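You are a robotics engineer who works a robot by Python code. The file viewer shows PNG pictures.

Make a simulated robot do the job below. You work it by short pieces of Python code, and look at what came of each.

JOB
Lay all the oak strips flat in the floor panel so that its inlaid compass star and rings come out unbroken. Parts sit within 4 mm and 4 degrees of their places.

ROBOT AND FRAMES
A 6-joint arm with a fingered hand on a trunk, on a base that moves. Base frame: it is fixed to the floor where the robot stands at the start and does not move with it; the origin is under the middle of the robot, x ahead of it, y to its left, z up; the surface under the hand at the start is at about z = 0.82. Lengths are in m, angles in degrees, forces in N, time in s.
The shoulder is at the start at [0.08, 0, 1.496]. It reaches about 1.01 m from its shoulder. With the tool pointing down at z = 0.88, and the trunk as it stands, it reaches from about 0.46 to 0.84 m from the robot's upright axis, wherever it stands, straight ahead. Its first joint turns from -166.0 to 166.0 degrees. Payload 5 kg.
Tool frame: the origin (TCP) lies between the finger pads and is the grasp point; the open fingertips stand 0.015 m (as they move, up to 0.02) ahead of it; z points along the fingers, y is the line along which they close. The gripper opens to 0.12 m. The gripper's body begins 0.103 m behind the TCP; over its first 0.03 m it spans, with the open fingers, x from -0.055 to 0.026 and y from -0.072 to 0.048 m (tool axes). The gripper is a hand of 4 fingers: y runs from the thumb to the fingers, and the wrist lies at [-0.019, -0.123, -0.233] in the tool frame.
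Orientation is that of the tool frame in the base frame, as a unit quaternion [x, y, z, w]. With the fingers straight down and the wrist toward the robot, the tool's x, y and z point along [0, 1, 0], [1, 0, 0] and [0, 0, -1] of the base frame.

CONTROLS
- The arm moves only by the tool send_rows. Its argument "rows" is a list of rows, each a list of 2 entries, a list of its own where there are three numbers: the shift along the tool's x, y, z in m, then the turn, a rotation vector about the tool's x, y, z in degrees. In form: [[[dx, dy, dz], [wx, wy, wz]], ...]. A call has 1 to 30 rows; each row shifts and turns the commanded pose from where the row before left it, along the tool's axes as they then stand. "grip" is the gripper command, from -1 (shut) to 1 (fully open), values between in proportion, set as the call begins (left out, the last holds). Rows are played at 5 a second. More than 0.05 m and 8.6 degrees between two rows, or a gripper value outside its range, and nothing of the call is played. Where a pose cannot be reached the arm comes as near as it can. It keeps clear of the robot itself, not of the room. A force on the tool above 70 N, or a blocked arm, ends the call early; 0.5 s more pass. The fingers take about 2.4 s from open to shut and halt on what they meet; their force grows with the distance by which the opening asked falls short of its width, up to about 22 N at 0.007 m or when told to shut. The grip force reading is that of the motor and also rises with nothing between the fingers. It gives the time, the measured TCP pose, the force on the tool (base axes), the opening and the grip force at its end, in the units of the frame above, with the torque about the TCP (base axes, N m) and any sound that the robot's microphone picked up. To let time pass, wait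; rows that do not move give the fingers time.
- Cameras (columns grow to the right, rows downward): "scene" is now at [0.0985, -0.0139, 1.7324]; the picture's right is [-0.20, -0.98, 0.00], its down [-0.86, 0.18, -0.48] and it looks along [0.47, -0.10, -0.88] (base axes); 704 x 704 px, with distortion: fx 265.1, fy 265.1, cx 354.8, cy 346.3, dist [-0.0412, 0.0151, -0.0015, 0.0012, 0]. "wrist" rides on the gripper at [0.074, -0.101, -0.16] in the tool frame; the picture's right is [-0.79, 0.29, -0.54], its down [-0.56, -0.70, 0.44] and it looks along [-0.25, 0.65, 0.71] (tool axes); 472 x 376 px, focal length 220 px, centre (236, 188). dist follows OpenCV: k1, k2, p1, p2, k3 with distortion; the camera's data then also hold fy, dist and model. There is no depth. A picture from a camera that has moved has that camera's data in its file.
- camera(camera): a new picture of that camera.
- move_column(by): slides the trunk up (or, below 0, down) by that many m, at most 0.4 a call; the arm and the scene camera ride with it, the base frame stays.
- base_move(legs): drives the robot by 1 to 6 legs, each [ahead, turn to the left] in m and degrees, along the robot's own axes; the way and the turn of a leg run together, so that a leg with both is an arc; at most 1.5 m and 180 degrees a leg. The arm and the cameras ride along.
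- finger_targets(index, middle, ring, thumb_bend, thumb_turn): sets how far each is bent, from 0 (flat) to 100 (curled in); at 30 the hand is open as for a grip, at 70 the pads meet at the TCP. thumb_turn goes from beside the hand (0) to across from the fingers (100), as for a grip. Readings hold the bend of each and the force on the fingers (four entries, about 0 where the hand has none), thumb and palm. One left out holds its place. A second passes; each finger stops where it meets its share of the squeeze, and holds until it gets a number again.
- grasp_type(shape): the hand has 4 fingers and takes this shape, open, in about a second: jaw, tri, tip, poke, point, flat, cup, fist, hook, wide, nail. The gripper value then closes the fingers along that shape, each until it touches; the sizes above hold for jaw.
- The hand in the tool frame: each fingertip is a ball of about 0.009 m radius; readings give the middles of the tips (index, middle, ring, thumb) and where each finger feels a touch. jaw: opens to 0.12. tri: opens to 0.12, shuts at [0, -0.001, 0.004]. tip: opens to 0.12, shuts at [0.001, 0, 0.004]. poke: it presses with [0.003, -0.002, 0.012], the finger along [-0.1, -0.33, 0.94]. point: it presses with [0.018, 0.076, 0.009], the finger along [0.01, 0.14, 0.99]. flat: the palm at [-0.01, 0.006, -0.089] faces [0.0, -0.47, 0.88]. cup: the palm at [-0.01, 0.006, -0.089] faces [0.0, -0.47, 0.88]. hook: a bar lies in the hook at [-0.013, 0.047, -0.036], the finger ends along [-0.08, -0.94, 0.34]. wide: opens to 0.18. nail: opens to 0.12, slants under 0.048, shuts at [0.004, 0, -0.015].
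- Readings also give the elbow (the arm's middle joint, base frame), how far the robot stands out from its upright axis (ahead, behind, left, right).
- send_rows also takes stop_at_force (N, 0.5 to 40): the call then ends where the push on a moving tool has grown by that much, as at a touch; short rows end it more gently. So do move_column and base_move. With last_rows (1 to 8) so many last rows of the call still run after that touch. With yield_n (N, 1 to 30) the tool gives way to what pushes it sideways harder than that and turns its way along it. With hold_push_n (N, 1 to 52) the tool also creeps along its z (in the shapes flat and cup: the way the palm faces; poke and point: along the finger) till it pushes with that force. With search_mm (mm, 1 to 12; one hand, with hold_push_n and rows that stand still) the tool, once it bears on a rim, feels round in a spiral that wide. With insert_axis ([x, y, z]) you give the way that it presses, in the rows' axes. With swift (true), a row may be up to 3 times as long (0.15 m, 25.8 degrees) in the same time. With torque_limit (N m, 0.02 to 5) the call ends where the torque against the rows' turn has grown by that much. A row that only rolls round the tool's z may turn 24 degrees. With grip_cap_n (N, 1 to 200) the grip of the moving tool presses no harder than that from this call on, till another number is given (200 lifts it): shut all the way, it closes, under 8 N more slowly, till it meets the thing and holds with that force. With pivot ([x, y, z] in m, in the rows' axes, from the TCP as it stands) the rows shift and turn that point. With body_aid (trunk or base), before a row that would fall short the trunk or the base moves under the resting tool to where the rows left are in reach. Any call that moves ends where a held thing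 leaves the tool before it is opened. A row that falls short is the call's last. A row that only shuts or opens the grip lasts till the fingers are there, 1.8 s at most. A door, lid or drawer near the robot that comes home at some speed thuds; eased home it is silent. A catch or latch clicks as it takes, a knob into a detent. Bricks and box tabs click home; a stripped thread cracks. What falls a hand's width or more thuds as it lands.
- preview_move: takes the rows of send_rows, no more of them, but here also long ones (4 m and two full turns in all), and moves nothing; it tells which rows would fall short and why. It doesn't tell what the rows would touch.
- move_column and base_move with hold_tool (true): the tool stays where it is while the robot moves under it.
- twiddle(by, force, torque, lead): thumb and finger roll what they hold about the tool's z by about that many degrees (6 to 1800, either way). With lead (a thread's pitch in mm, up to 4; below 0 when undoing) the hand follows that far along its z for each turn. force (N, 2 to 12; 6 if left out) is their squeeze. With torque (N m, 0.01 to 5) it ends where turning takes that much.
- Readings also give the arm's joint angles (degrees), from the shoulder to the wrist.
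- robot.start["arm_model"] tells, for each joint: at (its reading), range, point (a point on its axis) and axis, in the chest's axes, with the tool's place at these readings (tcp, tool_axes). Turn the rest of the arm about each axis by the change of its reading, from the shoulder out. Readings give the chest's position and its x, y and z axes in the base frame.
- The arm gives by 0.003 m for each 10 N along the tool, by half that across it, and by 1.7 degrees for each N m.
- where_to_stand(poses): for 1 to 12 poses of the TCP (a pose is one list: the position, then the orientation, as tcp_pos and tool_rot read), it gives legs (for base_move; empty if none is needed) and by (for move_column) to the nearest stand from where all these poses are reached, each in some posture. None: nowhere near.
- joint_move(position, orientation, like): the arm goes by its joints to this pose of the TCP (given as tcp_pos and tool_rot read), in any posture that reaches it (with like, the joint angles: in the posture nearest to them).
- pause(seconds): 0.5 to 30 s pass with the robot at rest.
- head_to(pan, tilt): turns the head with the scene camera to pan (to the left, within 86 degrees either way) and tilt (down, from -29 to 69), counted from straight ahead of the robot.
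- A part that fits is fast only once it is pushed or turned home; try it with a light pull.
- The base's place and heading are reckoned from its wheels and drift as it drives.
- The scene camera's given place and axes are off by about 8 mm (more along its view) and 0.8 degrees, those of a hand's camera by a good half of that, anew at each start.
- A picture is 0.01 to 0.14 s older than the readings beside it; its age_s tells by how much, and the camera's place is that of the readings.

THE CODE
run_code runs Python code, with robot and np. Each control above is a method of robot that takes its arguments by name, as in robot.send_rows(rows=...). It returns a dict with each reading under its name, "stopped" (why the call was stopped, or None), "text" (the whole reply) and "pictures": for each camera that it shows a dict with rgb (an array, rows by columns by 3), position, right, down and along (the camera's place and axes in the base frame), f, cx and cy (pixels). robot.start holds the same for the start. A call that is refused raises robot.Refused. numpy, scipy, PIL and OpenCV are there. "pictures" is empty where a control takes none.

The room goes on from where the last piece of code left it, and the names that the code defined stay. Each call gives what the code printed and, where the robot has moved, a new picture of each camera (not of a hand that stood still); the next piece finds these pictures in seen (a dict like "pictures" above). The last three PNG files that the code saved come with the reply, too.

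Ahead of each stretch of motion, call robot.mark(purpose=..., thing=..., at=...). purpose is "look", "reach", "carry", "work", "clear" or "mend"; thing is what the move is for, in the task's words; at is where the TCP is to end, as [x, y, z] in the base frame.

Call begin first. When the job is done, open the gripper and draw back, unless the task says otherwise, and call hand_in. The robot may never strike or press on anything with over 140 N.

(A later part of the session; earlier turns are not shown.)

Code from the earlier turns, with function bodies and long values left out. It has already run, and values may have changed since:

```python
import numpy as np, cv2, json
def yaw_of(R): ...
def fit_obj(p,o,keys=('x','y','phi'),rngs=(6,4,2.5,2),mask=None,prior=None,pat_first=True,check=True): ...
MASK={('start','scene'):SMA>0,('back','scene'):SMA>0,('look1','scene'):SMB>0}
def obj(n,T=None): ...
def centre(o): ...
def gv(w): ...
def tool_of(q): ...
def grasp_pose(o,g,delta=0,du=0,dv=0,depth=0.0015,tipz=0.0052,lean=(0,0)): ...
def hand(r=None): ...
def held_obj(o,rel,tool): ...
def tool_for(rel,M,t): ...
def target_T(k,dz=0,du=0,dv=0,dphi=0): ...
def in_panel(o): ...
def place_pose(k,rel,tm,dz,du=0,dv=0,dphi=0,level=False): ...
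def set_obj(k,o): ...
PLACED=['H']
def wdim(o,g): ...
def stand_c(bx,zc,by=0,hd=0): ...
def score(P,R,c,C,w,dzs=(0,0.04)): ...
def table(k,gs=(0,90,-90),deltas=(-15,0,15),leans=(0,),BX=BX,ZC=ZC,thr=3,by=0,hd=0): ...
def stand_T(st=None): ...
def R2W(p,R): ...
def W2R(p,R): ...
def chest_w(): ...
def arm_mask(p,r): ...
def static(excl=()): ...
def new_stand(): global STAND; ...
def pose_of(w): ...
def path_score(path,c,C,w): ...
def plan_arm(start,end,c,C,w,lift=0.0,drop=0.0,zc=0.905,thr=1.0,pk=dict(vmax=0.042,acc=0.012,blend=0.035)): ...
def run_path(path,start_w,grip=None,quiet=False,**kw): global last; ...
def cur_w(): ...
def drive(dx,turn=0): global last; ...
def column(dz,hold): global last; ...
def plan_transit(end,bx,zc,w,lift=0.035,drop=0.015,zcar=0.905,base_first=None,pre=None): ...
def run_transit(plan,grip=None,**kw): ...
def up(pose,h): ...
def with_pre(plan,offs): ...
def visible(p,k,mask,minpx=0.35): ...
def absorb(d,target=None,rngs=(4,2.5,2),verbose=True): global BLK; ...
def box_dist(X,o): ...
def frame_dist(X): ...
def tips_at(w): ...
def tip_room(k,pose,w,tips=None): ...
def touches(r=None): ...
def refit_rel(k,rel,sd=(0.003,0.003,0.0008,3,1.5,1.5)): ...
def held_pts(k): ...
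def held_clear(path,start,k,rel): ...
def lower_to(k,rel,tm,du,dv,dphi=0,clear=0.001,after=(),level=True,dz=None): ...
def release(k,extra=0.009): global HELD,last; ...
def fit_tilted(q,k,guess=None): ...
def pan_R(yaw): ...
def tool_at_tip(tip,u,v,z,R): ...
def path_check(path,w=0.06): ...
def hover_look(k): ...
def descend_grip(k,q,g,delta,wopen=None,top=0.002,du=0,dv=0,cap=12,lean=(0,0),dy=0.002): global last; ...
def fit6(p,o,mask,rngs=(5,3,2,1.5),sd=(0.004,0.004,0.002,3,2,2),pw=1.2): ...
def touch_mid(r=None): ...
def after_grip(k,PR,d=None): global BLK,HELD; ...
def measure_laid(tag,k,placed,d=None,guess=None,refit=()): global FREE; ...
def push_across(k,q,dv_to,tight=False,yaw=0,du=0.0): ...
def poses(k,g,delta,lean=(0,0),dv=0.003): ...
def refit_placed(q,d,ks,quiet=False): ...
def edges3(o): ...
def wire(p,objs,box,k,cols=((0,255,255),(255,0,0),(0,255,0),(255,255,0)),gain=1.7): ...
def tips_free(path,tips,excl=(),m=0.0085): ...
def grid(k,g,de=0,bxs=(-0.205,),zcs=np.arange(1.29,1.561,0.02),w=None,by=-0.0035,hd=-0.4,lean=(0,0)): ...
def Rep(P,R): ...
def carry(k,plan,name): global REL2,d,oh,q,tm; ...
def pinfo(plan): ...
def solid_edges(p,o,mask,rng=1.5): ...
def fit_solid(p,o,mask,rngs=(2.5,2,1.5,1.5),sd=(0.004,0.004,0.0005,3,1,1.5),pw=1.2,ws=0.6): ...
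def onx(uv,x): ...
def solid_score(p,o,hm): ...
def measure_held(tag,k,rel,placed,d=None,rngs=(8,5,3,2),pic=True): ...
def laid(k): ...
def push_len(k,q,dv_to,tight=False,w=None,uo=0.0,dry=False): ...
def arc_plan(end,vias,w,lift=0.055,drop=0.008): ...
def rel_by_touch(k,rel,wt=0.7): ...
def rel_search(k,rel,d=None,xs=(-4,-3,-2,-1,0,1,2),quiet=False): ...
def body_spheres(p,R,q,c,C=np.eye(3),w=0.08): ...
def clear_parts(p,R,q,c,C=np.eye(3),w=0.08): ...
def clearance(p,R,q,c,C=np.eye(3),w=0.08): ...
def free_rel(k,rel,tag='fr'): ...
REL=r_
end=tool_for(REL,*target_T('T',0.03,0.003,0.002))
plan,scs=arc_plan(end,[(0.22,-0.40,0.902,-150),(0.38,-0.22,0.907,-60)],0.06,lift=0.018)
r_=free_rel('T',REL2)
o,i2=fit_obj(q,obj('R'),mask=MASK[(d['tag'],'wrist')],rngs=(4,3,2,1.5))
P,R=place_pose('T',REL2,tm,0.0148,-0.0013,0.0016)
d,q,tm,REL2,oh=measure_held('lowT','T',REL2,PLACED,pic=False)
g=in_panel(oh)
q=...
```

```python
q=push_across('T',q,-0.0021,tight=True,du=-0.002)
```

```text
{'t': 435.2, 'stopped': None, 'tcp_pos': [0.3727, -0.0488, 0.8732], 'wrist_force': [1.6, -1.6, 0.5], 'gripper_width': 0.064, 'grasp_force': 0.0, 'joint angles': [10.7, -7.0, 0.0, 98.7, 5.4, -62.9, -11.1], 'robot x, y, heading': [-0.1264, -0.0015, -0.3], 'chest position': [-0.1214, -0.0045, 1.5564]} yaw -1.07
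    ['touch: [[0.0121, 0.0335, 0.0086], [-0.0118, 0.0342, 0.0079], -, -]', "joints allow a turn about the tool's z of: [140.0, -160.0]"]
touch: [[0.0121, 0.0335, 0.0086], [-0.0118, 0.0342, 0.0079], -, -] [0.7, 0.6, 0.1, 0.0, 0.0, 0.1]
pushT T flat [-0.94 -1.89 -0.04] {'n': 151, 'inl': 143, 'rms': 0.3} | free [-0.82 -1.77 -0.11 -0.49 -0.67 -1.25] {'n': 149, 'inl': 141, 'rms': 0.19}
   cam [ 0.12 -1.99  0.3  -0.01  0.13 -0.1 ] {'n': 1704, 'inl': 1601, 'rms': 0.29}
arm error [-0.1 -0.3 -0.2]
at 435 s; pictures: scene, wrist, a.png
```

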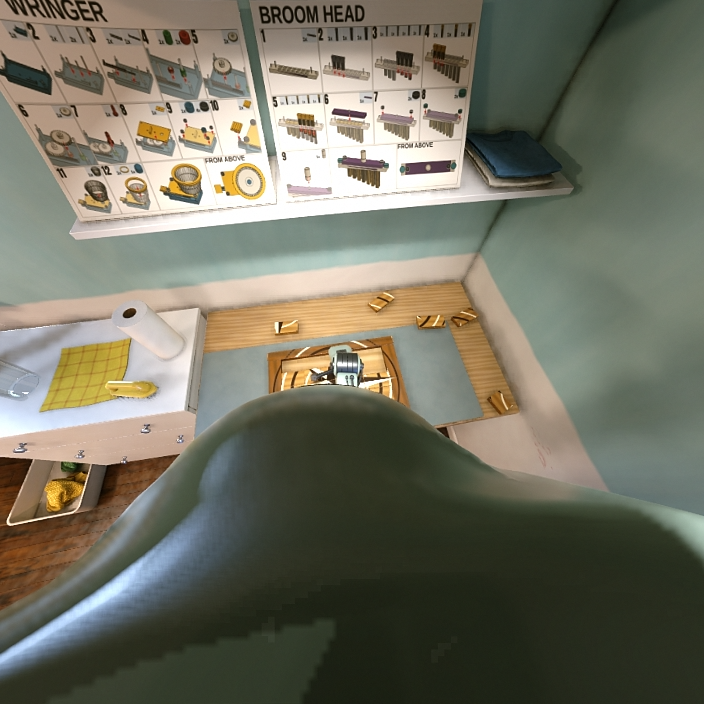

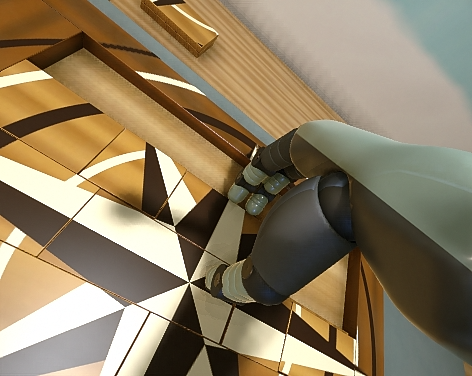

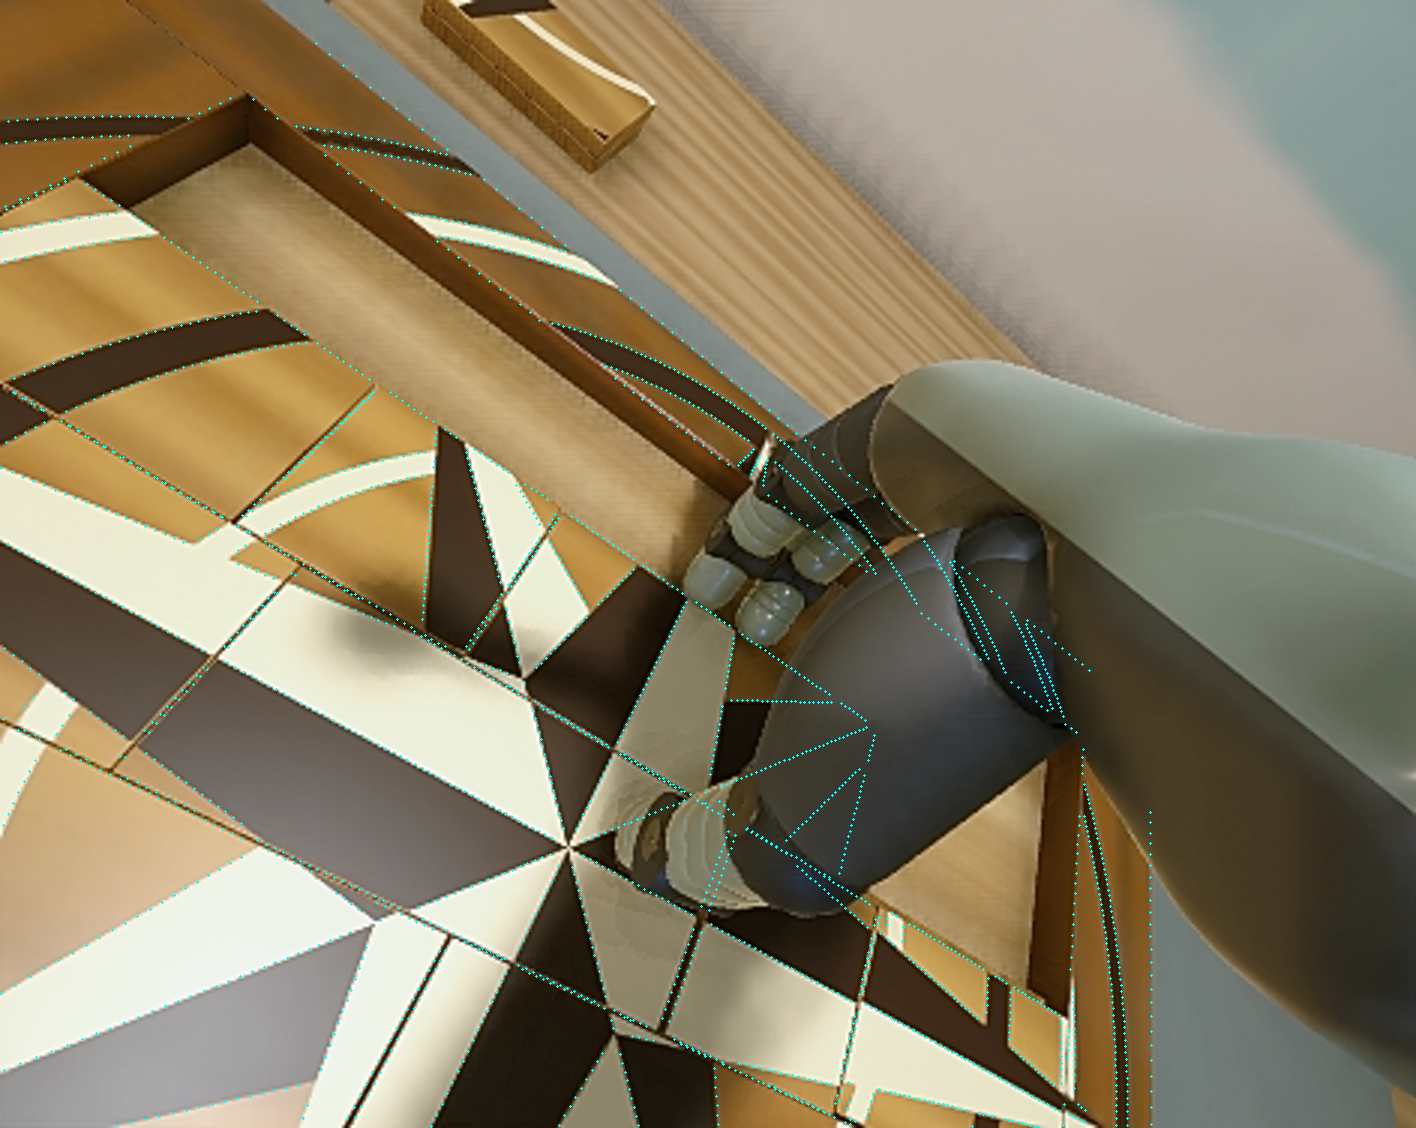

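```python
print(chest_w()[0], cur_w()[0], yaw_of(cur_w()[1]))
for k in 'MOJSP':
    o=obj(k); print(k, centre(o).round(4), round(o['phi'],1), round(o['u1']-o['u0'],4))
ZC=np.arange(1.32,1.561,0.03)
for g,de in((-90,0),(0,0)):
    grid('M',g,de,bxs=(-0.12,-0.095,-0.07,-0.04,-0.015),zcs=ZC,w=0.12 if g else None,by=-0.003,hd=-0.1)
grid('O',90,0,bxs=(-0.12,-0.095,-0.07,-0.04,-0.015),zcs=ZC,w=0.13,by=-0.003,hd=-0.1)
grid('J',-90,0,bxs=(-0.12,-0.095,-0.07,-0.04,-0.015),zcs=ZC,by=-0.003,hd=-0.1)
grid('J',90,0,bxs=(-0.12,-0.095,-0.07,-0.04,-0.015),zcs=ZC,by=-0.003,hd=-0.1)
grid('S',90,0,bxs=(-0.12,-0.095,-0.07,-0.04,-0.015),zcs=ZC,by=-0.003,hd=-0.1)
grid('P',-90,0,bxs=(-0.12,-0.095,-0.07,-0.04,-0.015,0.01),zcs=ZC,w=0.12,by=-0.003,hd=-0.1)
grid('P',0,0,bxs=(-0.12,-0.095,-0.07,-0.04,-0.015,0.01),zcs=ZC,by=-0.003,hd=-0.1)
```

```text
[-0.12056844 -0.0030235   1.5564    ] [ 0.37369705 -0.0454373   0.8732    ] -0.8473501914073379
M [ 0.6982 -0.2944  0.8401] 31.4 0.1117
O [ 0.5455 -0.4766  0.852 ] 173.6 0.1171
J [0.6333 0.1399 0.84  ] 176.4 0.0967
S [ 0.1582 -0.6249  0.8401] 110.2 0.071
P [ 0.5499 -0.642   0.84  ] 19.5 0.1113
M -90 0 yaws -59 -91    zc    1.32    1.35    1.38    1.41    1.44    1.47    1.50    1.53    1.56
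        bx -0.120         9/ -5   5/ -2  -9/  2  -9/  6  -9/ 10  -9/ 14  -9/ 18  -9/ 22  -9/ 26
        bx -0.095        15/ -6  12/ -2   9/  2   4/  6  -9/  9  -9/ 13  -9/ 17  -9/ 21  -9/ 25
        bx -0.070        19/ -7  17/ -3  15/  1  11/  5   7/  9  -4/ 13  -9/ 17  -9/ 21  -9/ 26
        bx -0.040        19/ -9  19/ -3  19/  1  17/  5  14/ 10  10/ 14   3/ 18  -9/ 18  -9/ 18
        bx -0.015        19/ -9  19/ -3  19/  1  19/  6  18/ 10  15/ 12  10/ 11   4/ 11  -9/ 11
M 0 0 yaws 31 -1    zc    1.32    1.35    1.38    1.41    1.44    1.47    1.50    1.53    1.56
        bx -0.120        -9/ 11  -9/ 18  -9/ 23  -9/ 27  -9/ 28  -9/ 26  -9/ 25  -9/ 25  -9/ 25
        bx -0.095        -9/  6  -9/ 16  -9/ 21  -9/ 24  -9/ 22  -9/ 20  -9/ 19  -9/ 19  -9/ 19
        bx -0.070         4/  2  -9/ 14  -9/ 18  -9/ 19  -9/ 16  -9/ 15  -9/ 14  -9/ 14  -9/ 14
        bx -0.040        11/ -3   9/ 11   4/ 14  -9/ 12  -9/ 10  -9/  8  -9/  7  -9/  7  -9/  7
        bx -0.015        11/ -7  11/  9  11/ 10   7/  7  -1/  4  -9/  3  -9/  2  -9/  2  -9/  2
O 90 0 yaws -96 89    zc    1.32    1.35    1.38    1.41    1.44    1.47    1.50    1.53    1.56
        bx -0.120        12/ -4   9/ -0   5/  3  -9/  6  -9/ 10  -9/ 14  -9/ 18  -9/ 22  -9/ 21
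        bx -0.095        17/ -5  15/ -2  12/  2   8/  5   2/  9  -9/ 13  -9/ 16  -9/ 20  -9/ 24
        bx -0.070        21/ -6  19/ -3  16/  0  13/  4   9/  8   4/ 11  -9/ 15  -9/ 19  -9/ 23
        bx -0.040        21/ -8  23/ -4  21/ -1  18/  3  15/  7  11/ 10   6/ 14  -9/ 18  -9/ 22
        bx -0.015        20/ -9  23/ -5  24/ -2  21/  2  19/  6  15/ 10  11/ 14   6/ 18  -9/ 22
J -90 0 yaws 86 -91    zc    1.32    1.35    1.38    1.41    1.44    1.47    1.50    1.53    1.56
        bx -0.120         9/ -9   5/ -9  -2/ -8  -9/ -4  -9/ -1  -9/  3  -9/  7  -9/ 11  -9/ 15
        bx -0.095        15/ -9  13/ -9   9/ -9   5/ -6  -9/ -2  -9/  2  -9/  5  -9/  9  -9/ 13
        bx -0.070        13/ -9  17/ -9  15/ -9  12/ -7   8/ -4  -0/  0  -9/  4  -9/  8  -9/ 12
        bx -0.040        10/ -9  13/ -9  17/ -9  18/ -9  15/ -5  11/ -1   5/  3  -9/  6  -9/ 11
        bx -0.015         8/ -9  11/ -9  15/ -9  18/ -9  19/ -6  16/ -2  12/  1   6/  5  -9/  9
J 90 0 yaws -94 89    zc    1.32    1.35    1.38    1.41    1.44    1.47    1.50    1.53    1.56
        bx -0.120        -9/ -9  -9/ -7  -9/ -3  -9/ -0  -9/  3  -9/  7  -9/ 11  -9/ 15  -9/ 19
        bx -0.095         3/ -9   3/ -8  -9/ -5  -9/ -2  -9/  2  -9/  5  -9/  9  -9/ 13  -9/ 17
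        bx -0.070        -2/ -9   2/ -9   6/ -7   1/ -3  -9/  0  -9/  4  -9/  8  -9/ 12  -9/ 16
        bx -0.040        -6/ -9  -3/ -9   1/ -9   5/ -5   6/ -1  -9/  2  -9/  6  -9/ 10  -9/ 14
        bx -0.015        -9/ -9  -6/ -9  -2/ -9   2/ -6   6/ -3   8/  1  -1/  5  -9/  9  -9/ 13
S 90 0 yaws -160 89    zc    1.32    1.35    1.38    1.41    1.44    1.47    1.50    1.53    1.56
        bx -0.120         6/ -9   9/ -9  13/ -7  11/ -4   6/ -0  -9/  3  -9/  7  -9/ 12  -9/ 16
        bx -0.095         6/ -9   9/ -9  12/ -9  14/ -6  10/ -2   4/  1  -9/  5  -9/  9  -9/ 14
        bx -0.070         6/ -9   9/ -9  12/ -9  16/ -8  12/ -4   8/ -1  -1/  3  -9/  7  -9/ 12
        bx -0.040         6/ -9   9/ -9  13/ -9  16/ -9  15/ -7  11/ -3   5/  1  -9/  5  -9/  9
        bx -0.015         6/ -9  10/ -9  13/ -9  17/ -9  16/ -8  13/ -4   8/ -1  -2/  3  -9/  8
P -90 0 yaws -70 -91    zc    1.32    1.35    1.38    1.41    1.44    1.47    1.50    1.53    1.56
        bx -0.120        -9/ -3  -9/  0  -9/  4  -9/  8  -9/ 11  -9/ 15  -9/ 19  -9/ 23  -9/ 26
        bx -0.095        -9/ -4  -9/ -1  -9/  3  -9/  7  -9/ 11  -9/ 14  -9/ 18  -9/ 22  -9/ 26
        bx -0.070        -9/ -5  -9/ -1  -9/  2  -9/  6  -9/ 10  -9/ 14  -9/ 18  -9/ 22  -9/ 26
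        bx -0.040         2/ -6  -1/ -2  -9/  2  -9/  6  -9/ 10  -9/ 14  -9/ 18  -9/ 22  -9/ 26
        bx -0.015         2/ -8   2/ -3   2/  1  -9/  5  -9/ 10  -9/ 14  -9/ 18  -9/ 22  -9/ 26
        bx 0.010         2/ -9   2/ -3   2/  1   2/  6  -9/ 10  -9/ 14  -9/ 18  -9/ 20  -9/ 20
P 0 0 yaws 20 -1    zc    1.32    1.35    1.38    1.41    1.44    1.47    1.50    1.53    1.56
        bx -0.120        -9/  3  -9/ 17  -9/ 25  -9/ 30  -9/ 35  -9/ 39  -9/ 37  -9/ 34  -9/ 31
        bx -0.095        -9/ -1  -9/ 13  -9/ 24  -9/ 29  -9/ 34  -9/ 34  -9/ 33  -9/ 33  -9/ 33
        bx -0.070        -9/ -5  -9/ 10  -9/ 23  -9/ 28  -9/ 30  -9/ 28  -9/ 27  -9/ 27  -9/ 27
        bx -0.040        -9/ -8  -9/  7  -9/ 21  -9/ 24  -9/ 23  -9/ 21  -9/ 20  -9/ 20  -9/ 20
        bx -0.015        -9/ -9  -9/  5  -9/ 18  -9/ 19  -9/ 17  -9/ 15  -9/ 14  -9/ 14  -9/ 14
        bx 0.010        -9/ -9  -9/  3  -9/ 15  -9/ 14  -9/ 11  -9/ 10  -9/  9  -9/  9  -9/  9
at 435 s; pictures: none, as the robot has not moved
```

```python
pick,place=poses('M',-90,0)
plan,sc,how=plan_transit(up(pick,0.04),-0.045,1.47,0.12)
print(sc,how); pinfo(plan)
```

```text
1.9260337835470125 (1, 0, ('col', 'base'), (0, 0, 0.5), (0, 0, 0.5), array([ 0.623, -0.294,  0.897]), -59)
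at 435 s; pictures: none, as the robot has not moved
```

```python
plan,sc,how=plan_transit(up(pick,0.04),-0.045,1.47,0.12,base_first=(0.8,0.6))
print(sc,how,pinfo(plan))
assert sc>1.8
robot.mark(purpose='reach',thing='oak strip for the right end of the second row',at=Rep(*pick))
run_transit(with_pre(plan,[(0.003,0,0.001)]),grip=1.0)
q=hover_look('M')
```

```text
16.076068005407095 (0.8, 0, ('col', 'base'), (0, 0, 0.5), (0, 0, 0.5), array([ 0.573, -0.244,  0.905]), -47) [('arm', 11), ('col', -0.086), ('base', 0.076), ('arm2', '')]
{'t': 439.8, 'stopped': None, 'tcp_pos': [0.5704, -0.2508, 0.9024], 'wrist_force': [-0.6, -0.6, -0.3], 'gripper_width': 0.118, 'grasp_force': 0.1, 'joint angles': [17.9, 24.0, 0.0, 75.7, -18.7, -67.5, 31.7], 'robot x, y, heading': [-0.1264, -0.0015, -0.3], 'chest position': [-0.1213, -0.0042, 1.4733]} yaw -47.69
{'t': 441.5, 'stopped': None, 'tcp_pos': [0.6441, -0.2507, 0.9037], 'wrist_force': [-0.1, -0.5, 0.2], 'gripper_width': 0.118, 'grasp_force': 0.0, 'joint angles': [17.9, 24.0, 0.0, 75.6, -18.7, -67.5, 31.7], 'robot x, y, heading': [-0.0539, -0.003, -0.2], 'chest position': [-0.0495, -0.0038, 1.4742]} yaw -47.55
st13 drift [1.51 1.48 0.21] {'n': 1666, 'inl': 1569, 'rms': 0.23} base [-0.048  -0.0037  1.4742] hd -0.05
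{'t': 443.0, 'stopped': None, 'tcp_pos': [0.6958, -0.3001, 0.882], 'wrist_force': [0.5, 1.4, 0.4], 'gripper_width': 0.118, 'grasp_force': 0.1, 'joint angles': [18.6, 37.8, 0.0, 48.5, -26.7, -59.3, 48.4], 'robot x, y, heading': [-0.054, -0.003, -0.2], 'chest position': [-0.0475, -0.0044, 1.4749]} yaw -59.04
    ["joints allow a turn about the tool's z of: [20.0, -80.0]"]
cam [-1.3  3.8 -0.2] {'M': (228, 0.13, [0.1, -0.0, -0.0]), 'O': (173, 0.2, [0.0, 0.0, -0.0])}
('M',) x=0.7008 y=-0.2966 phi=31.5647 u0=0.0881 u1=0.1995 v0=0.0290 v1=0.0852 dz=-0.0000 tu=-0.0005 tv=0.0025
at 443 s; pictures: scene, wrist, a.png
```

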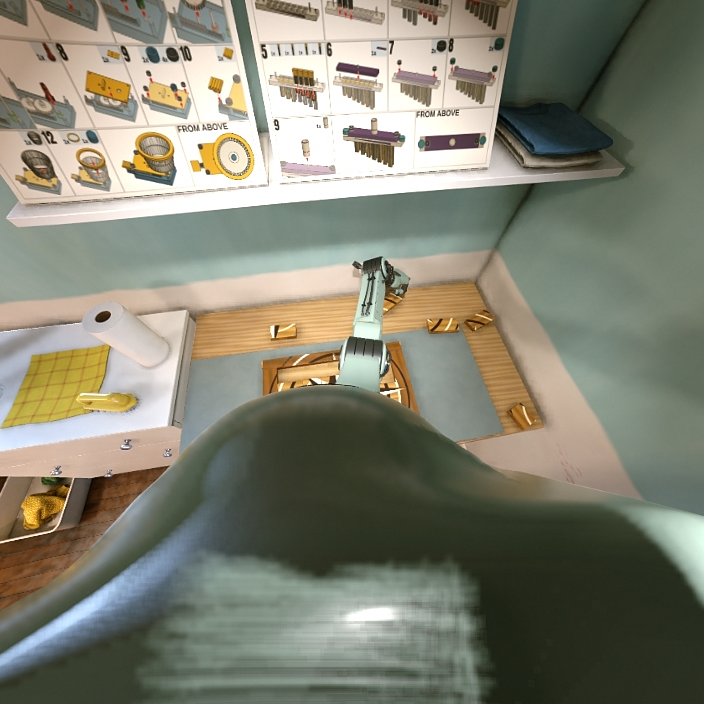

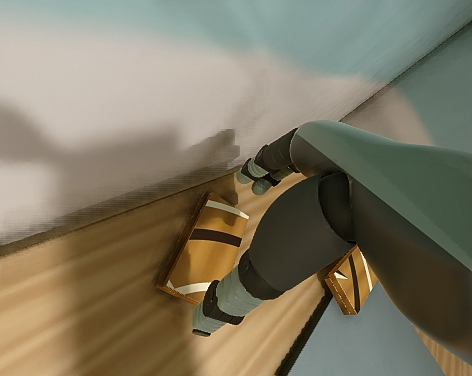

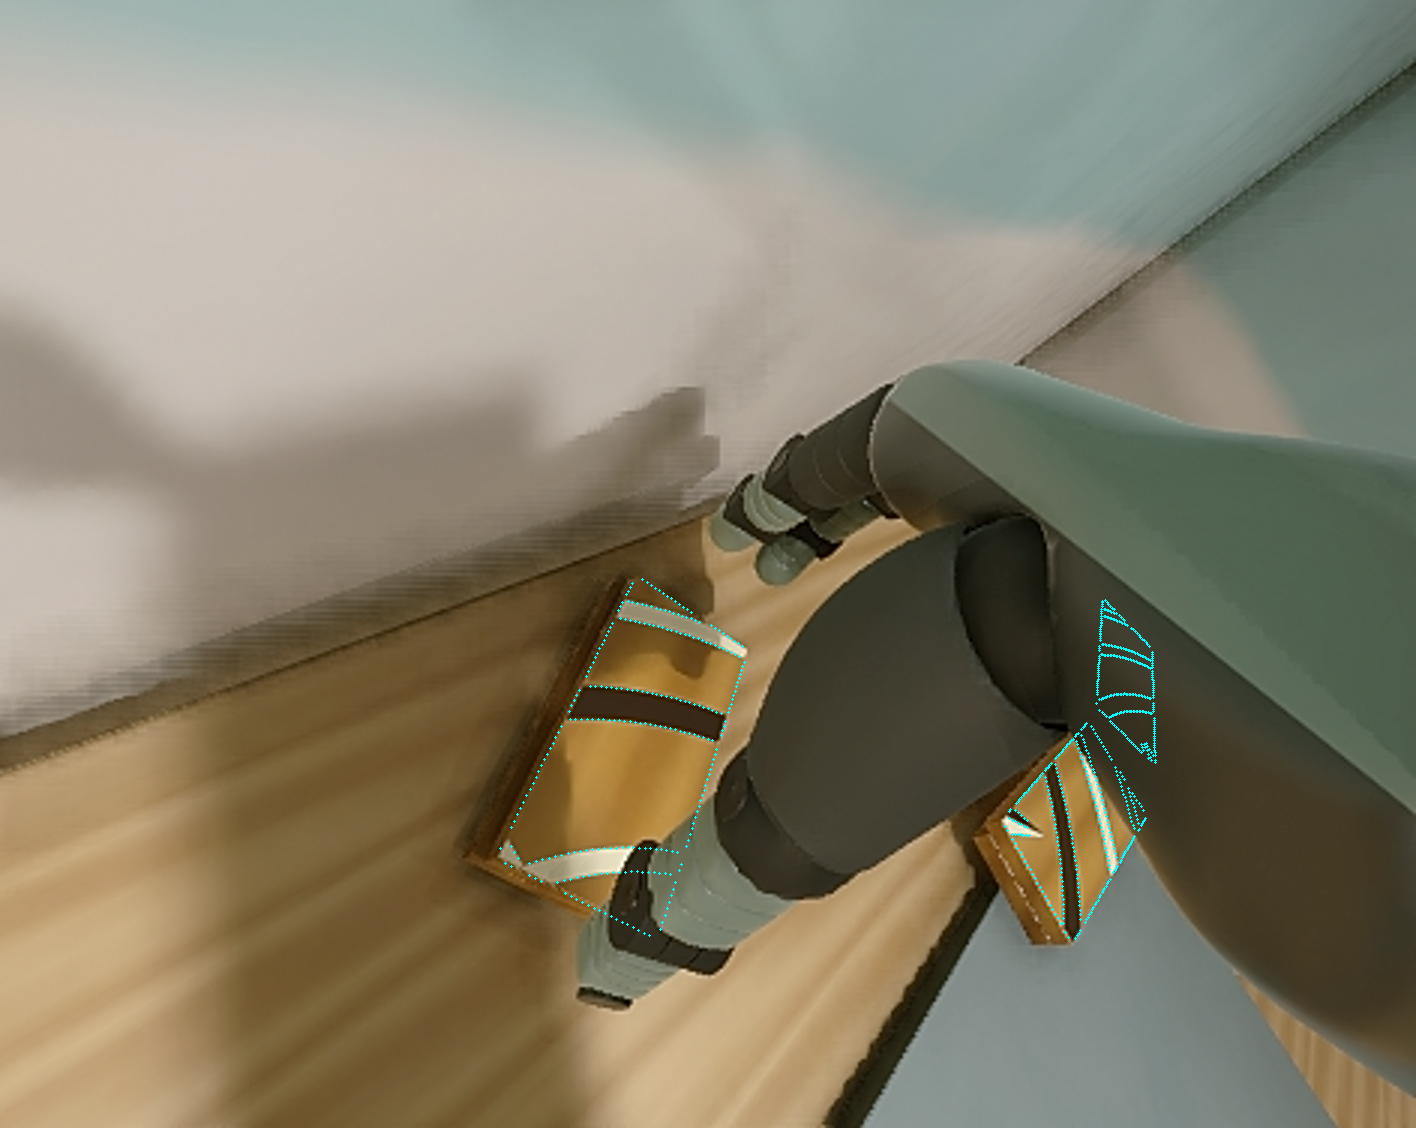

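```python
hand(); 
P,R=grasp_pose(obj('M'),-90,0,0,0.0025,depth=0.0052-0.0015)
tm=tool_of(q); print((R.T@(tm[0]-P)*1e3).round(1), yaw_of(tm[1]), yaw_of(R))
print(clear_parts.__doc__)
```

```text
w 0.118 F 0.1 [0.0, 0.1, 0.0, 0.0, 0.0, 0.0] tips [[0.0111, 0.0693, 0.0037], [-0.0114, 0.0693, 0.0044], [-0.0326, -0.0087, -0.0659], [0.0002, -0.0701, 0.002]] force [0.5, 1.4, 0.4]
[ -2.3  -0.9 -41.2] -58.7606200150433 -58.435264797877515
None
at 443 s; pictures: none, as the robot has not moved
```

```python
PR=descend_grip('M',q,-90,0,None,top=0.0014,dv=0.0025,dy=0.0008)
REL=after_grip('M',PR)
```

```text
w 0.1072 F 12.2 [4.3, 3.5, 0.0, 0.1, 7.6, 0.0] tips [[0.0106, 0.062, 0.0051], [-0.0108, 0.0612, 0.004], [-0.0336, -0.0073, -0.0682], [0.0003, -0.0637, 0.0041]] force [0.1, -0.4, 0.1]
touch: [[0.0114, 0.0549, 0.002], [-0.0106, 0.0545, 0.0047], -, [0.0007, -0.0558, 0.0011]]
arm error [ 0.4  1.3 -1.9] {'n': 0} | strip moved [1.7 3.3 0. ] 0.5 [-0.2 -0.1] {'n': 93, 'inl': 92, 'rms': 0.2} in tool [-0.4  -1.78 -0.51]
at 446 s; pictures: scene, wrist, a.png
```

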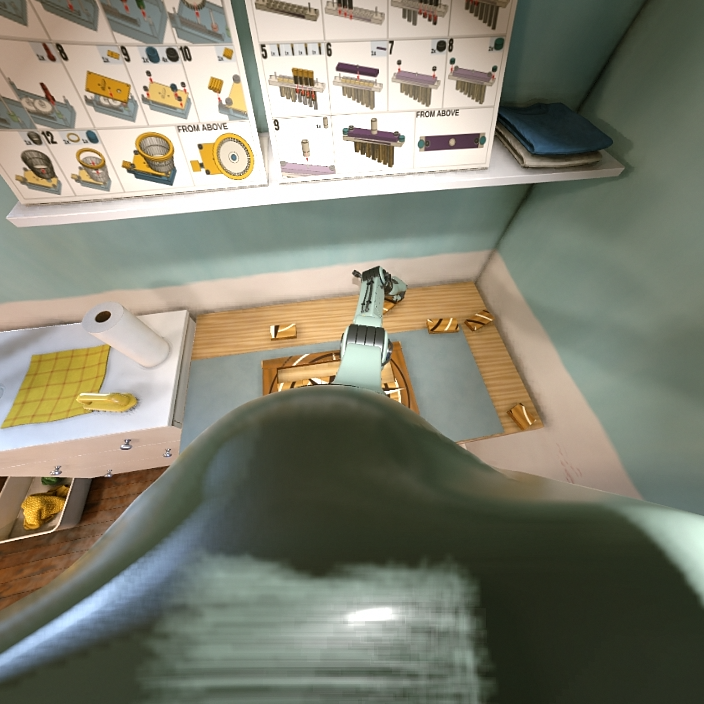

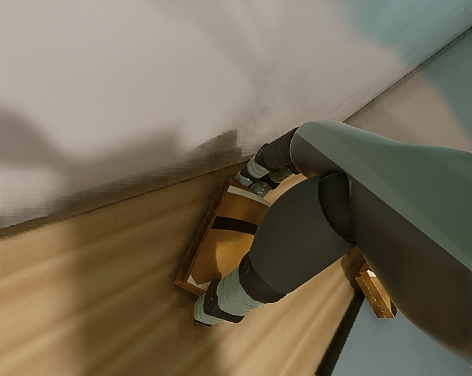

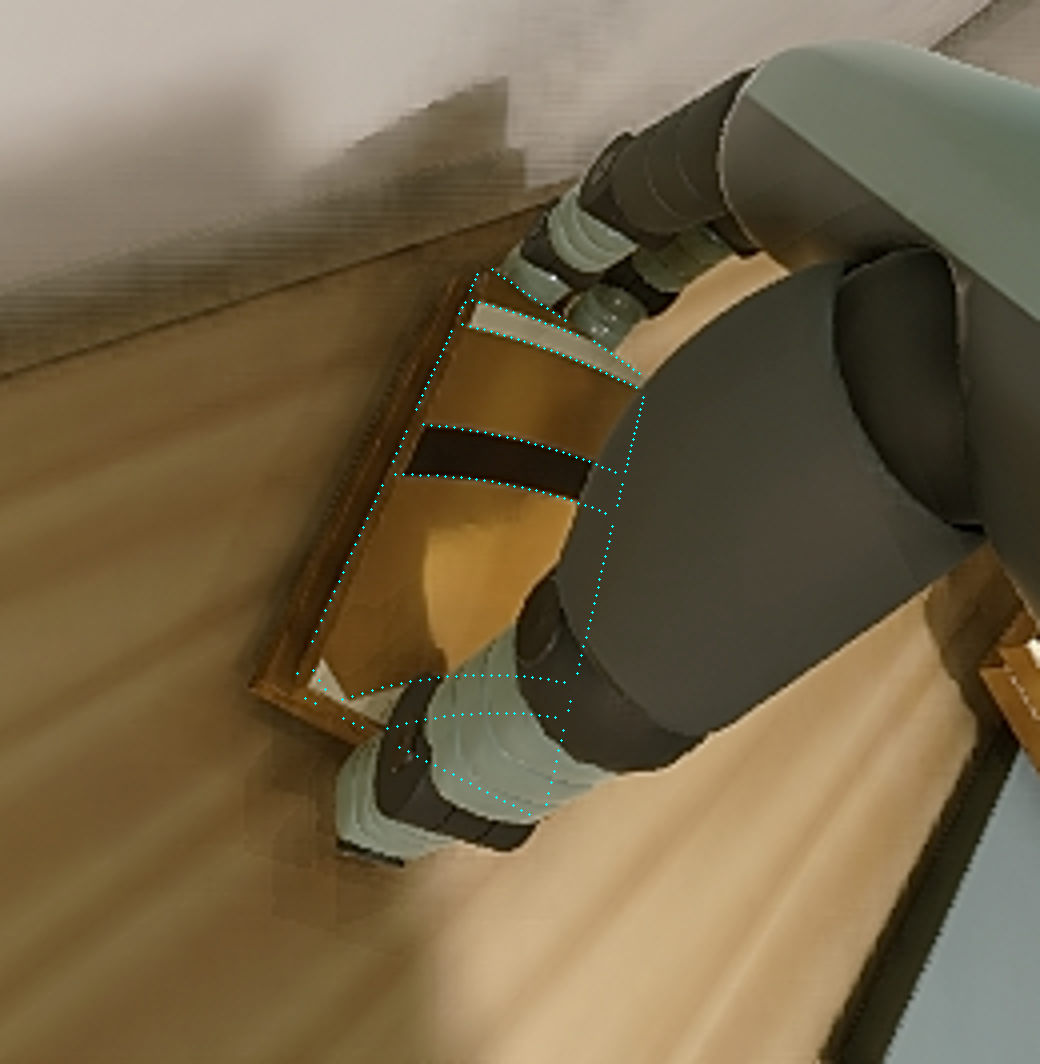

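```python
REL0=REL
REL=rel_search('M',REL)
```

```text
-4 {'n': 92, 'inl': 81, 'rms': 0.2} 23 [-3.66 -0.51 -0.54] 31.4
-3 {'n': 93, 'inl': 91, 'rms': 0.18} 21 [-3.2  -0.64 -0.57] 31.8
-2 {'n': 90, 'inl': 81, 'rms': 0.13} 20 [-2.8  -0.77 -0.61] 32.1
-1 {'n': 90, 'inl': 89, 'rms': 0.26} 33 [-0.86 -1.37 -0.26] 31.8
0 {'n': 92, 'inl': 91, 'rms': 0.2} 23 [-0.52 -1.5  -0.31] 32.1
1 {'n': 90, 'inl': 89, 'rms': 0.21} 12 [-0.19 -1.65 -0.37] 32.4
2 {'n': 86, 'inl': 74, 'rms': 0.24} 14 [ 0.39 -1.85 -0.37] 33.1
at 446 s; pictures: b.png
```

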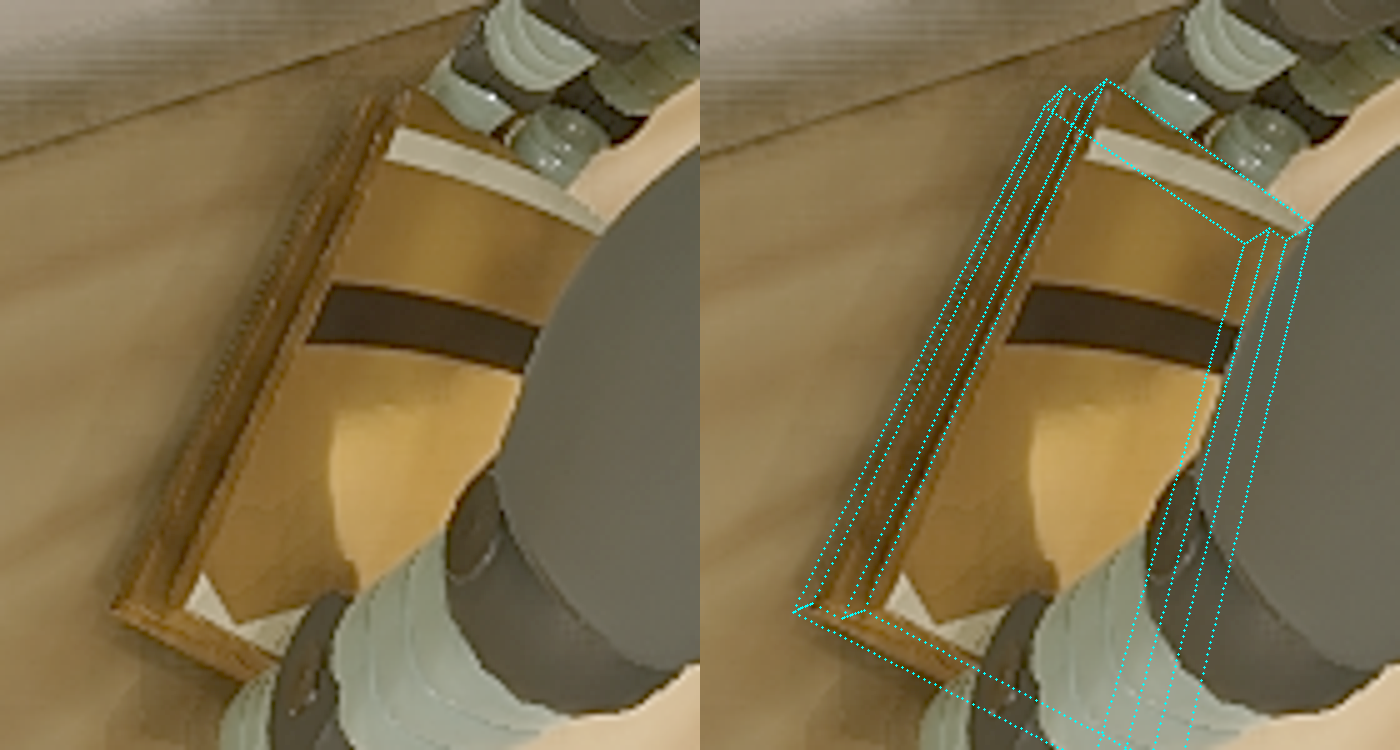

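```python
REL=rel_search('M',REL0,xs=(-3,))
end=tool_for(REL,*target_T('M',0.029,-0.0003,0.0025))
plan,sc,how=plan_transit(end,None,None,0.11,lift=0.05)
print(sc,how,pinfo(plan))
```

```text
-3 {'n': 90, 'inl': 88, 'rms': 0.16} 20 [-3.22 -0.63 -0.58] 31.7
9.02295091188715 (0, 0, 0.5) [('arm', 13)]
at 446 s; pictures: b.png
```

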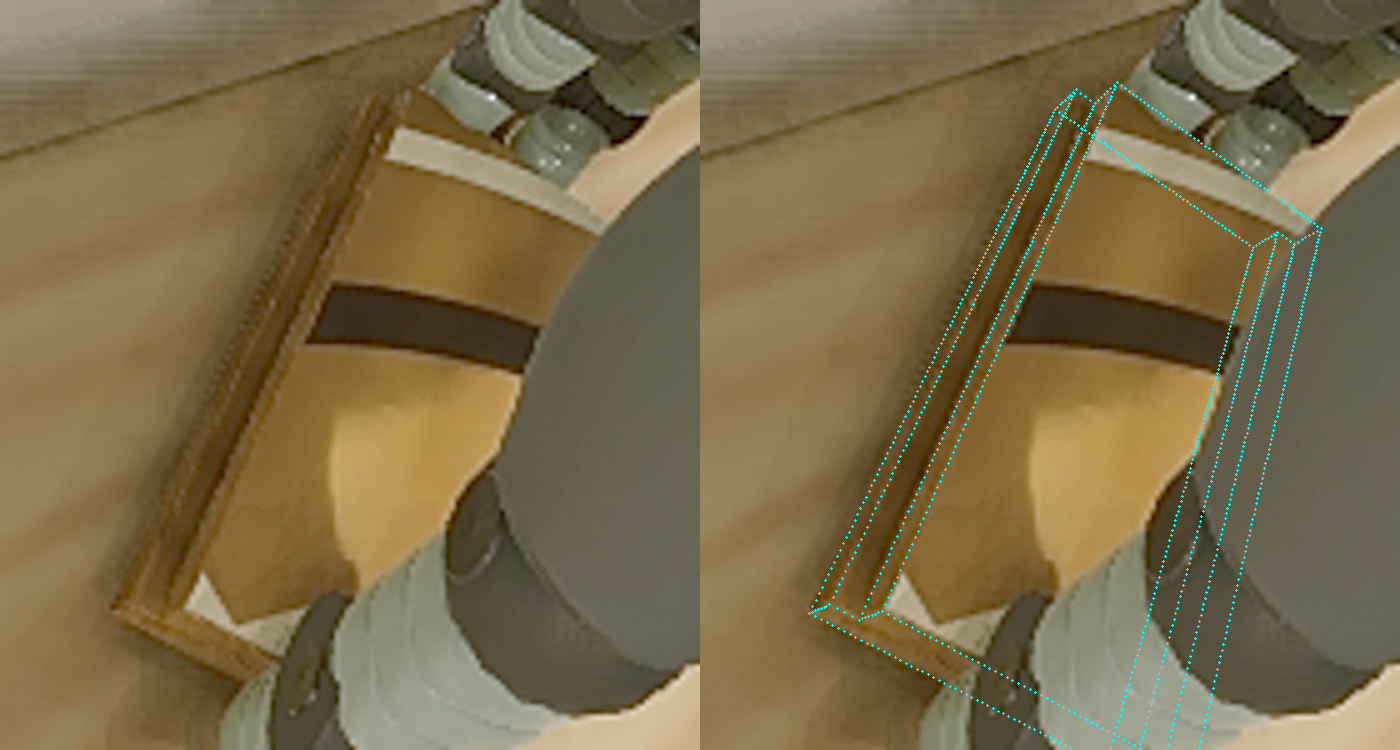

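```python
end=tool_for(REL,*target_T('M',0.029,-0.0003,0.0025))
plan,sc,how=plan_transit(end,None,None,0.11,lift=0.06)
hc=held_clear(plan[0][1],plan[0][2],'M',REL); print(sc,how,pinfo(plan),hc)
assert hc.min()>6 and sc>3
carry('M',plan,'oak strip for the right end of the second row')
```

```text
9.05239117929257 (0, 0, 0.5) [('arm', 13)] [140. 140. 137. 107.  73.  42.  24.  24.  25.  25.  25.  17.  11.]
{'t': 449.5, 'stopped': None, 'tcp_pos': [0.3829, -0.179, 0.8876], 'wrist_force': [-0.3, 0.3, -1.5], 'gripper_width': 0.1077, 'grasp_force': 12.2, 'joint angles': [8.5, -5.4, 0.0, 111.3, -37.0, -98.4, 75.0], 'robot x, y, heading': [-0.054, -0.003, -0.2], 'chest position': [-0.0477, -0.0045, 1.4749]} yaw -91.72
    ['touch: [[0.0108, 0.0554, 0.0034], [-0.0101, 0.0549, 0.0047], -, [-0.0007, -0.0564, 0.0018]]', "joints allow a turn about the tool's z of: [20.0, -160.0]"]
hovM cam [-0.24 -1.17 -0.16  0.33  0.22 -0.18] {'n': 770, 'inl': 682, 'rms': 0.35} | held {'n': 55, 'inl': 55, 'rms': 0.1} sep 3.4 [34. 29.] 
   in tool [-3.33 -1.24 -0.54] off place (du dv dz dphi tu tv) [-0.8   2.92 27.25 -0.38 -0.1   0.38]
    K [ 0.5 -0.4  0. ] -> [1.27 0.3  0.34] {'n': 160, 'inl': 144, 'rms': 0.19}
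    E [-0.7  -0.92  0.19] -> [-1.15 -1.24  0.07] {'n': 112, 'inl': 100, 'rms': 0.12}
    T [-0.94 -1.89 -0.04] -> [-0.8  -2.24  0.29] {'n': 73, 'inl': 72, 'rms': 0.27}
at 450 s; pictures: scene, wrist, b.png, a.png
```

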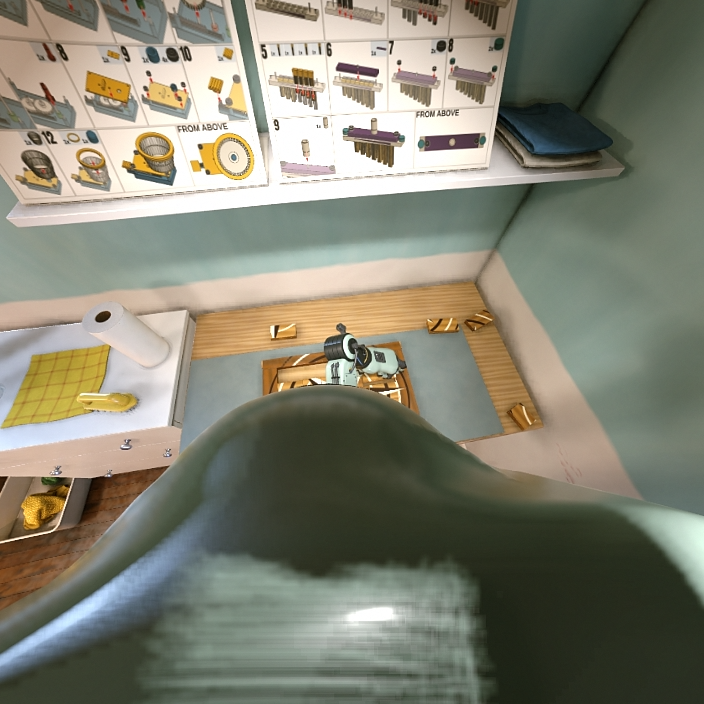

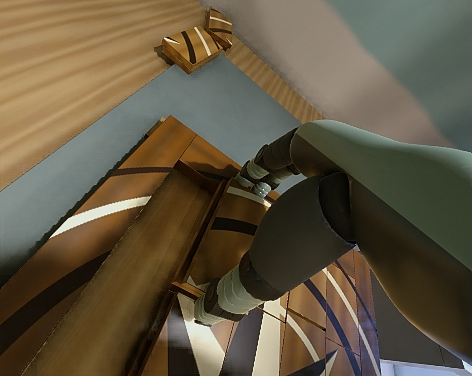

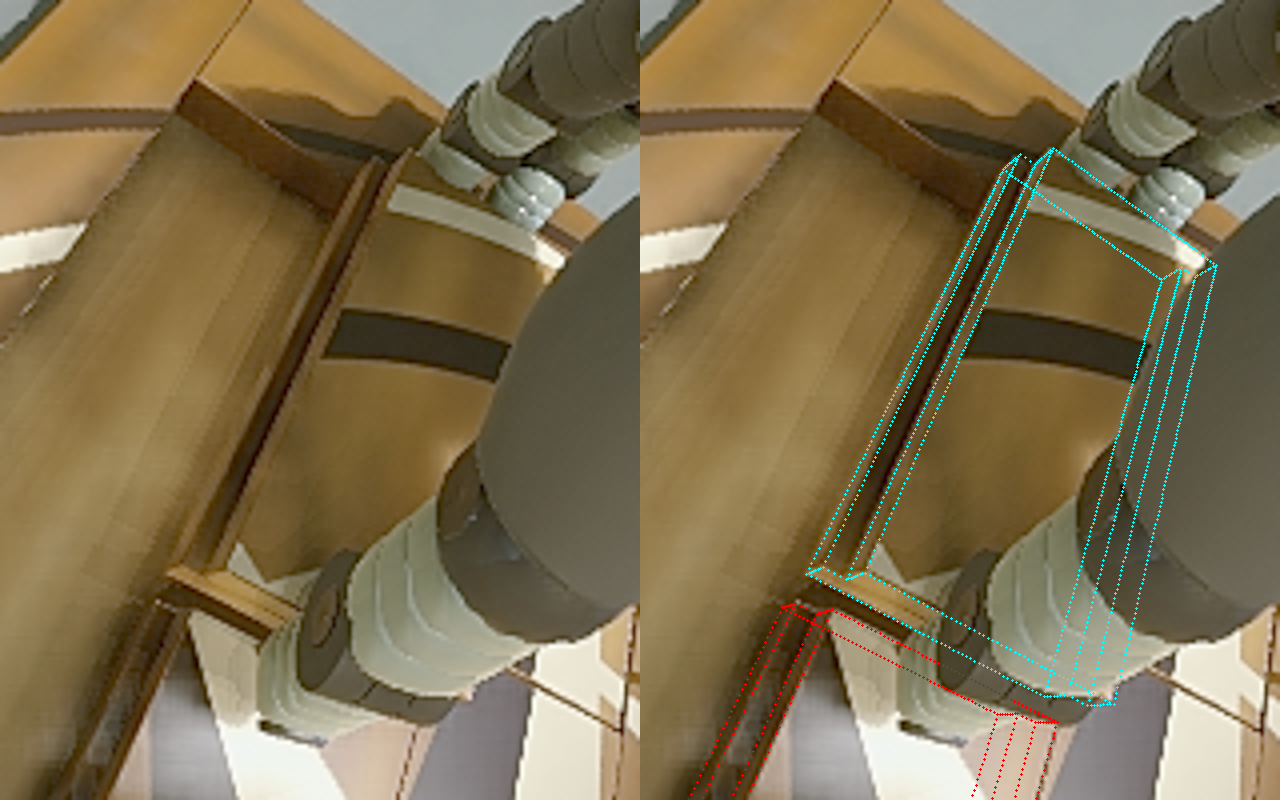

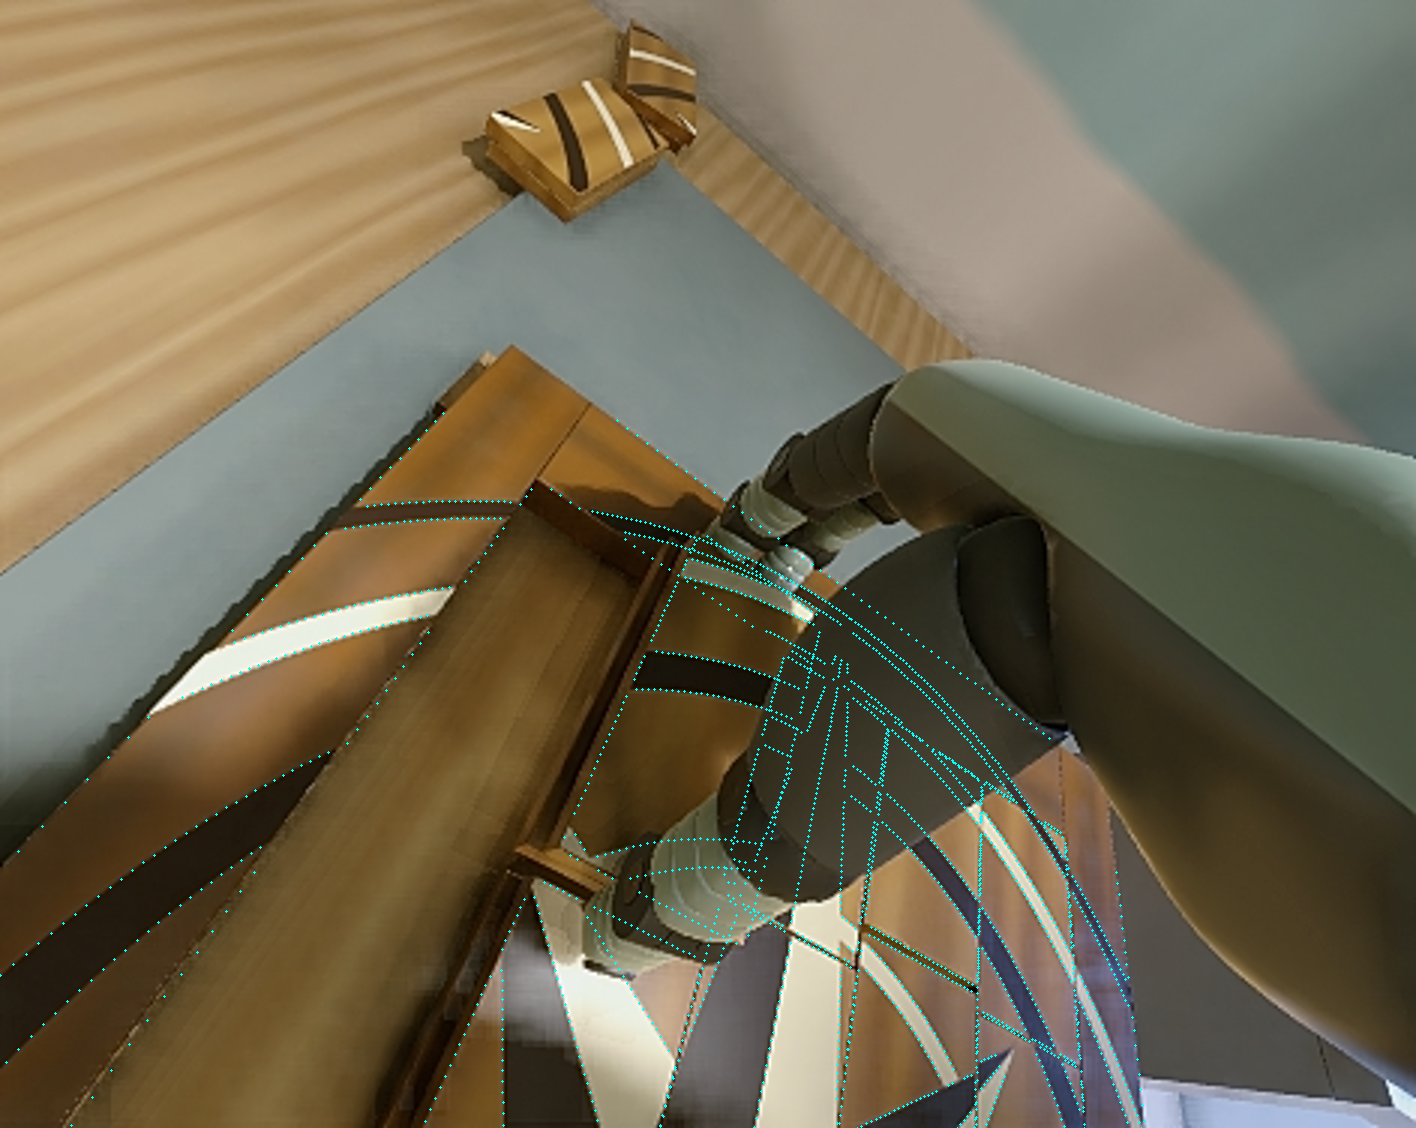

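```python
lower_to('M',REL2,tm,-0.0006,0.0026,level=False,clear=0.0007)
d,q,tm,REL2,oh=measure_held('lowM','M',REL2,PLACED)
```

```text
{'t': 451.1, 'stopped': "stopped in row 4: the force on the tool changed by as much as was asked; the commanded pose now lies on the row's line, as far along as the tool got", 'tcp_pos': [0.382, -0.1776, 0.8782], 'wrist_force': [-1.1, 0.4, 1.9], 'gripper_width': 0.1069, 'grasp_force': 12.0, 'joint angles': [8.5, -5.7, 0.0, 110.2, -36.7, -97.0, 75.5], 'robot x, y, heading': [-0.054, -0.003, -0.2], 'chest position': [-0.0482, -0.0033, 1.4736]} yaw -91.15
    ['touch: [[0.011, 0.056, 0.0025], [-0.0107, 0.055, 0.0049], -, [0.0006, -0.057, 0.0004]]', "joints allow a turn about the tool's z of: [30.0, -160.0]", "stopped in row 4: the force on the tool changed by as much as was asked; the commanded pose now lies on the row's line, as far along as the tool got"]
aim dz 16.3 touch: [[0.011, 0.056, 0.0025], [-0.0107, 0.055, 0.0049], -, [0.0006, -0.057, 0.0004]] [5.8, 6.1, 0.0, 0.1, 11.8, 0.0]
lowM cam [-0.07 -1.16 -0.68  0.3   0.17 -0.22] {'n': 743, 'inl': 670, 'rms': 0.24} | held {'n': 65, 'inl': 65, 'rms': 0.12} sep 0.1 [43. 44.] 
   in tool [-3.64 -1.11 -0.57] off place (du dv dz dphi tu tv) [-1.86  2.14 18.23  0.5  -0.02  0.75]
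at 451 s; pictures: scene, wrist, b.png
```

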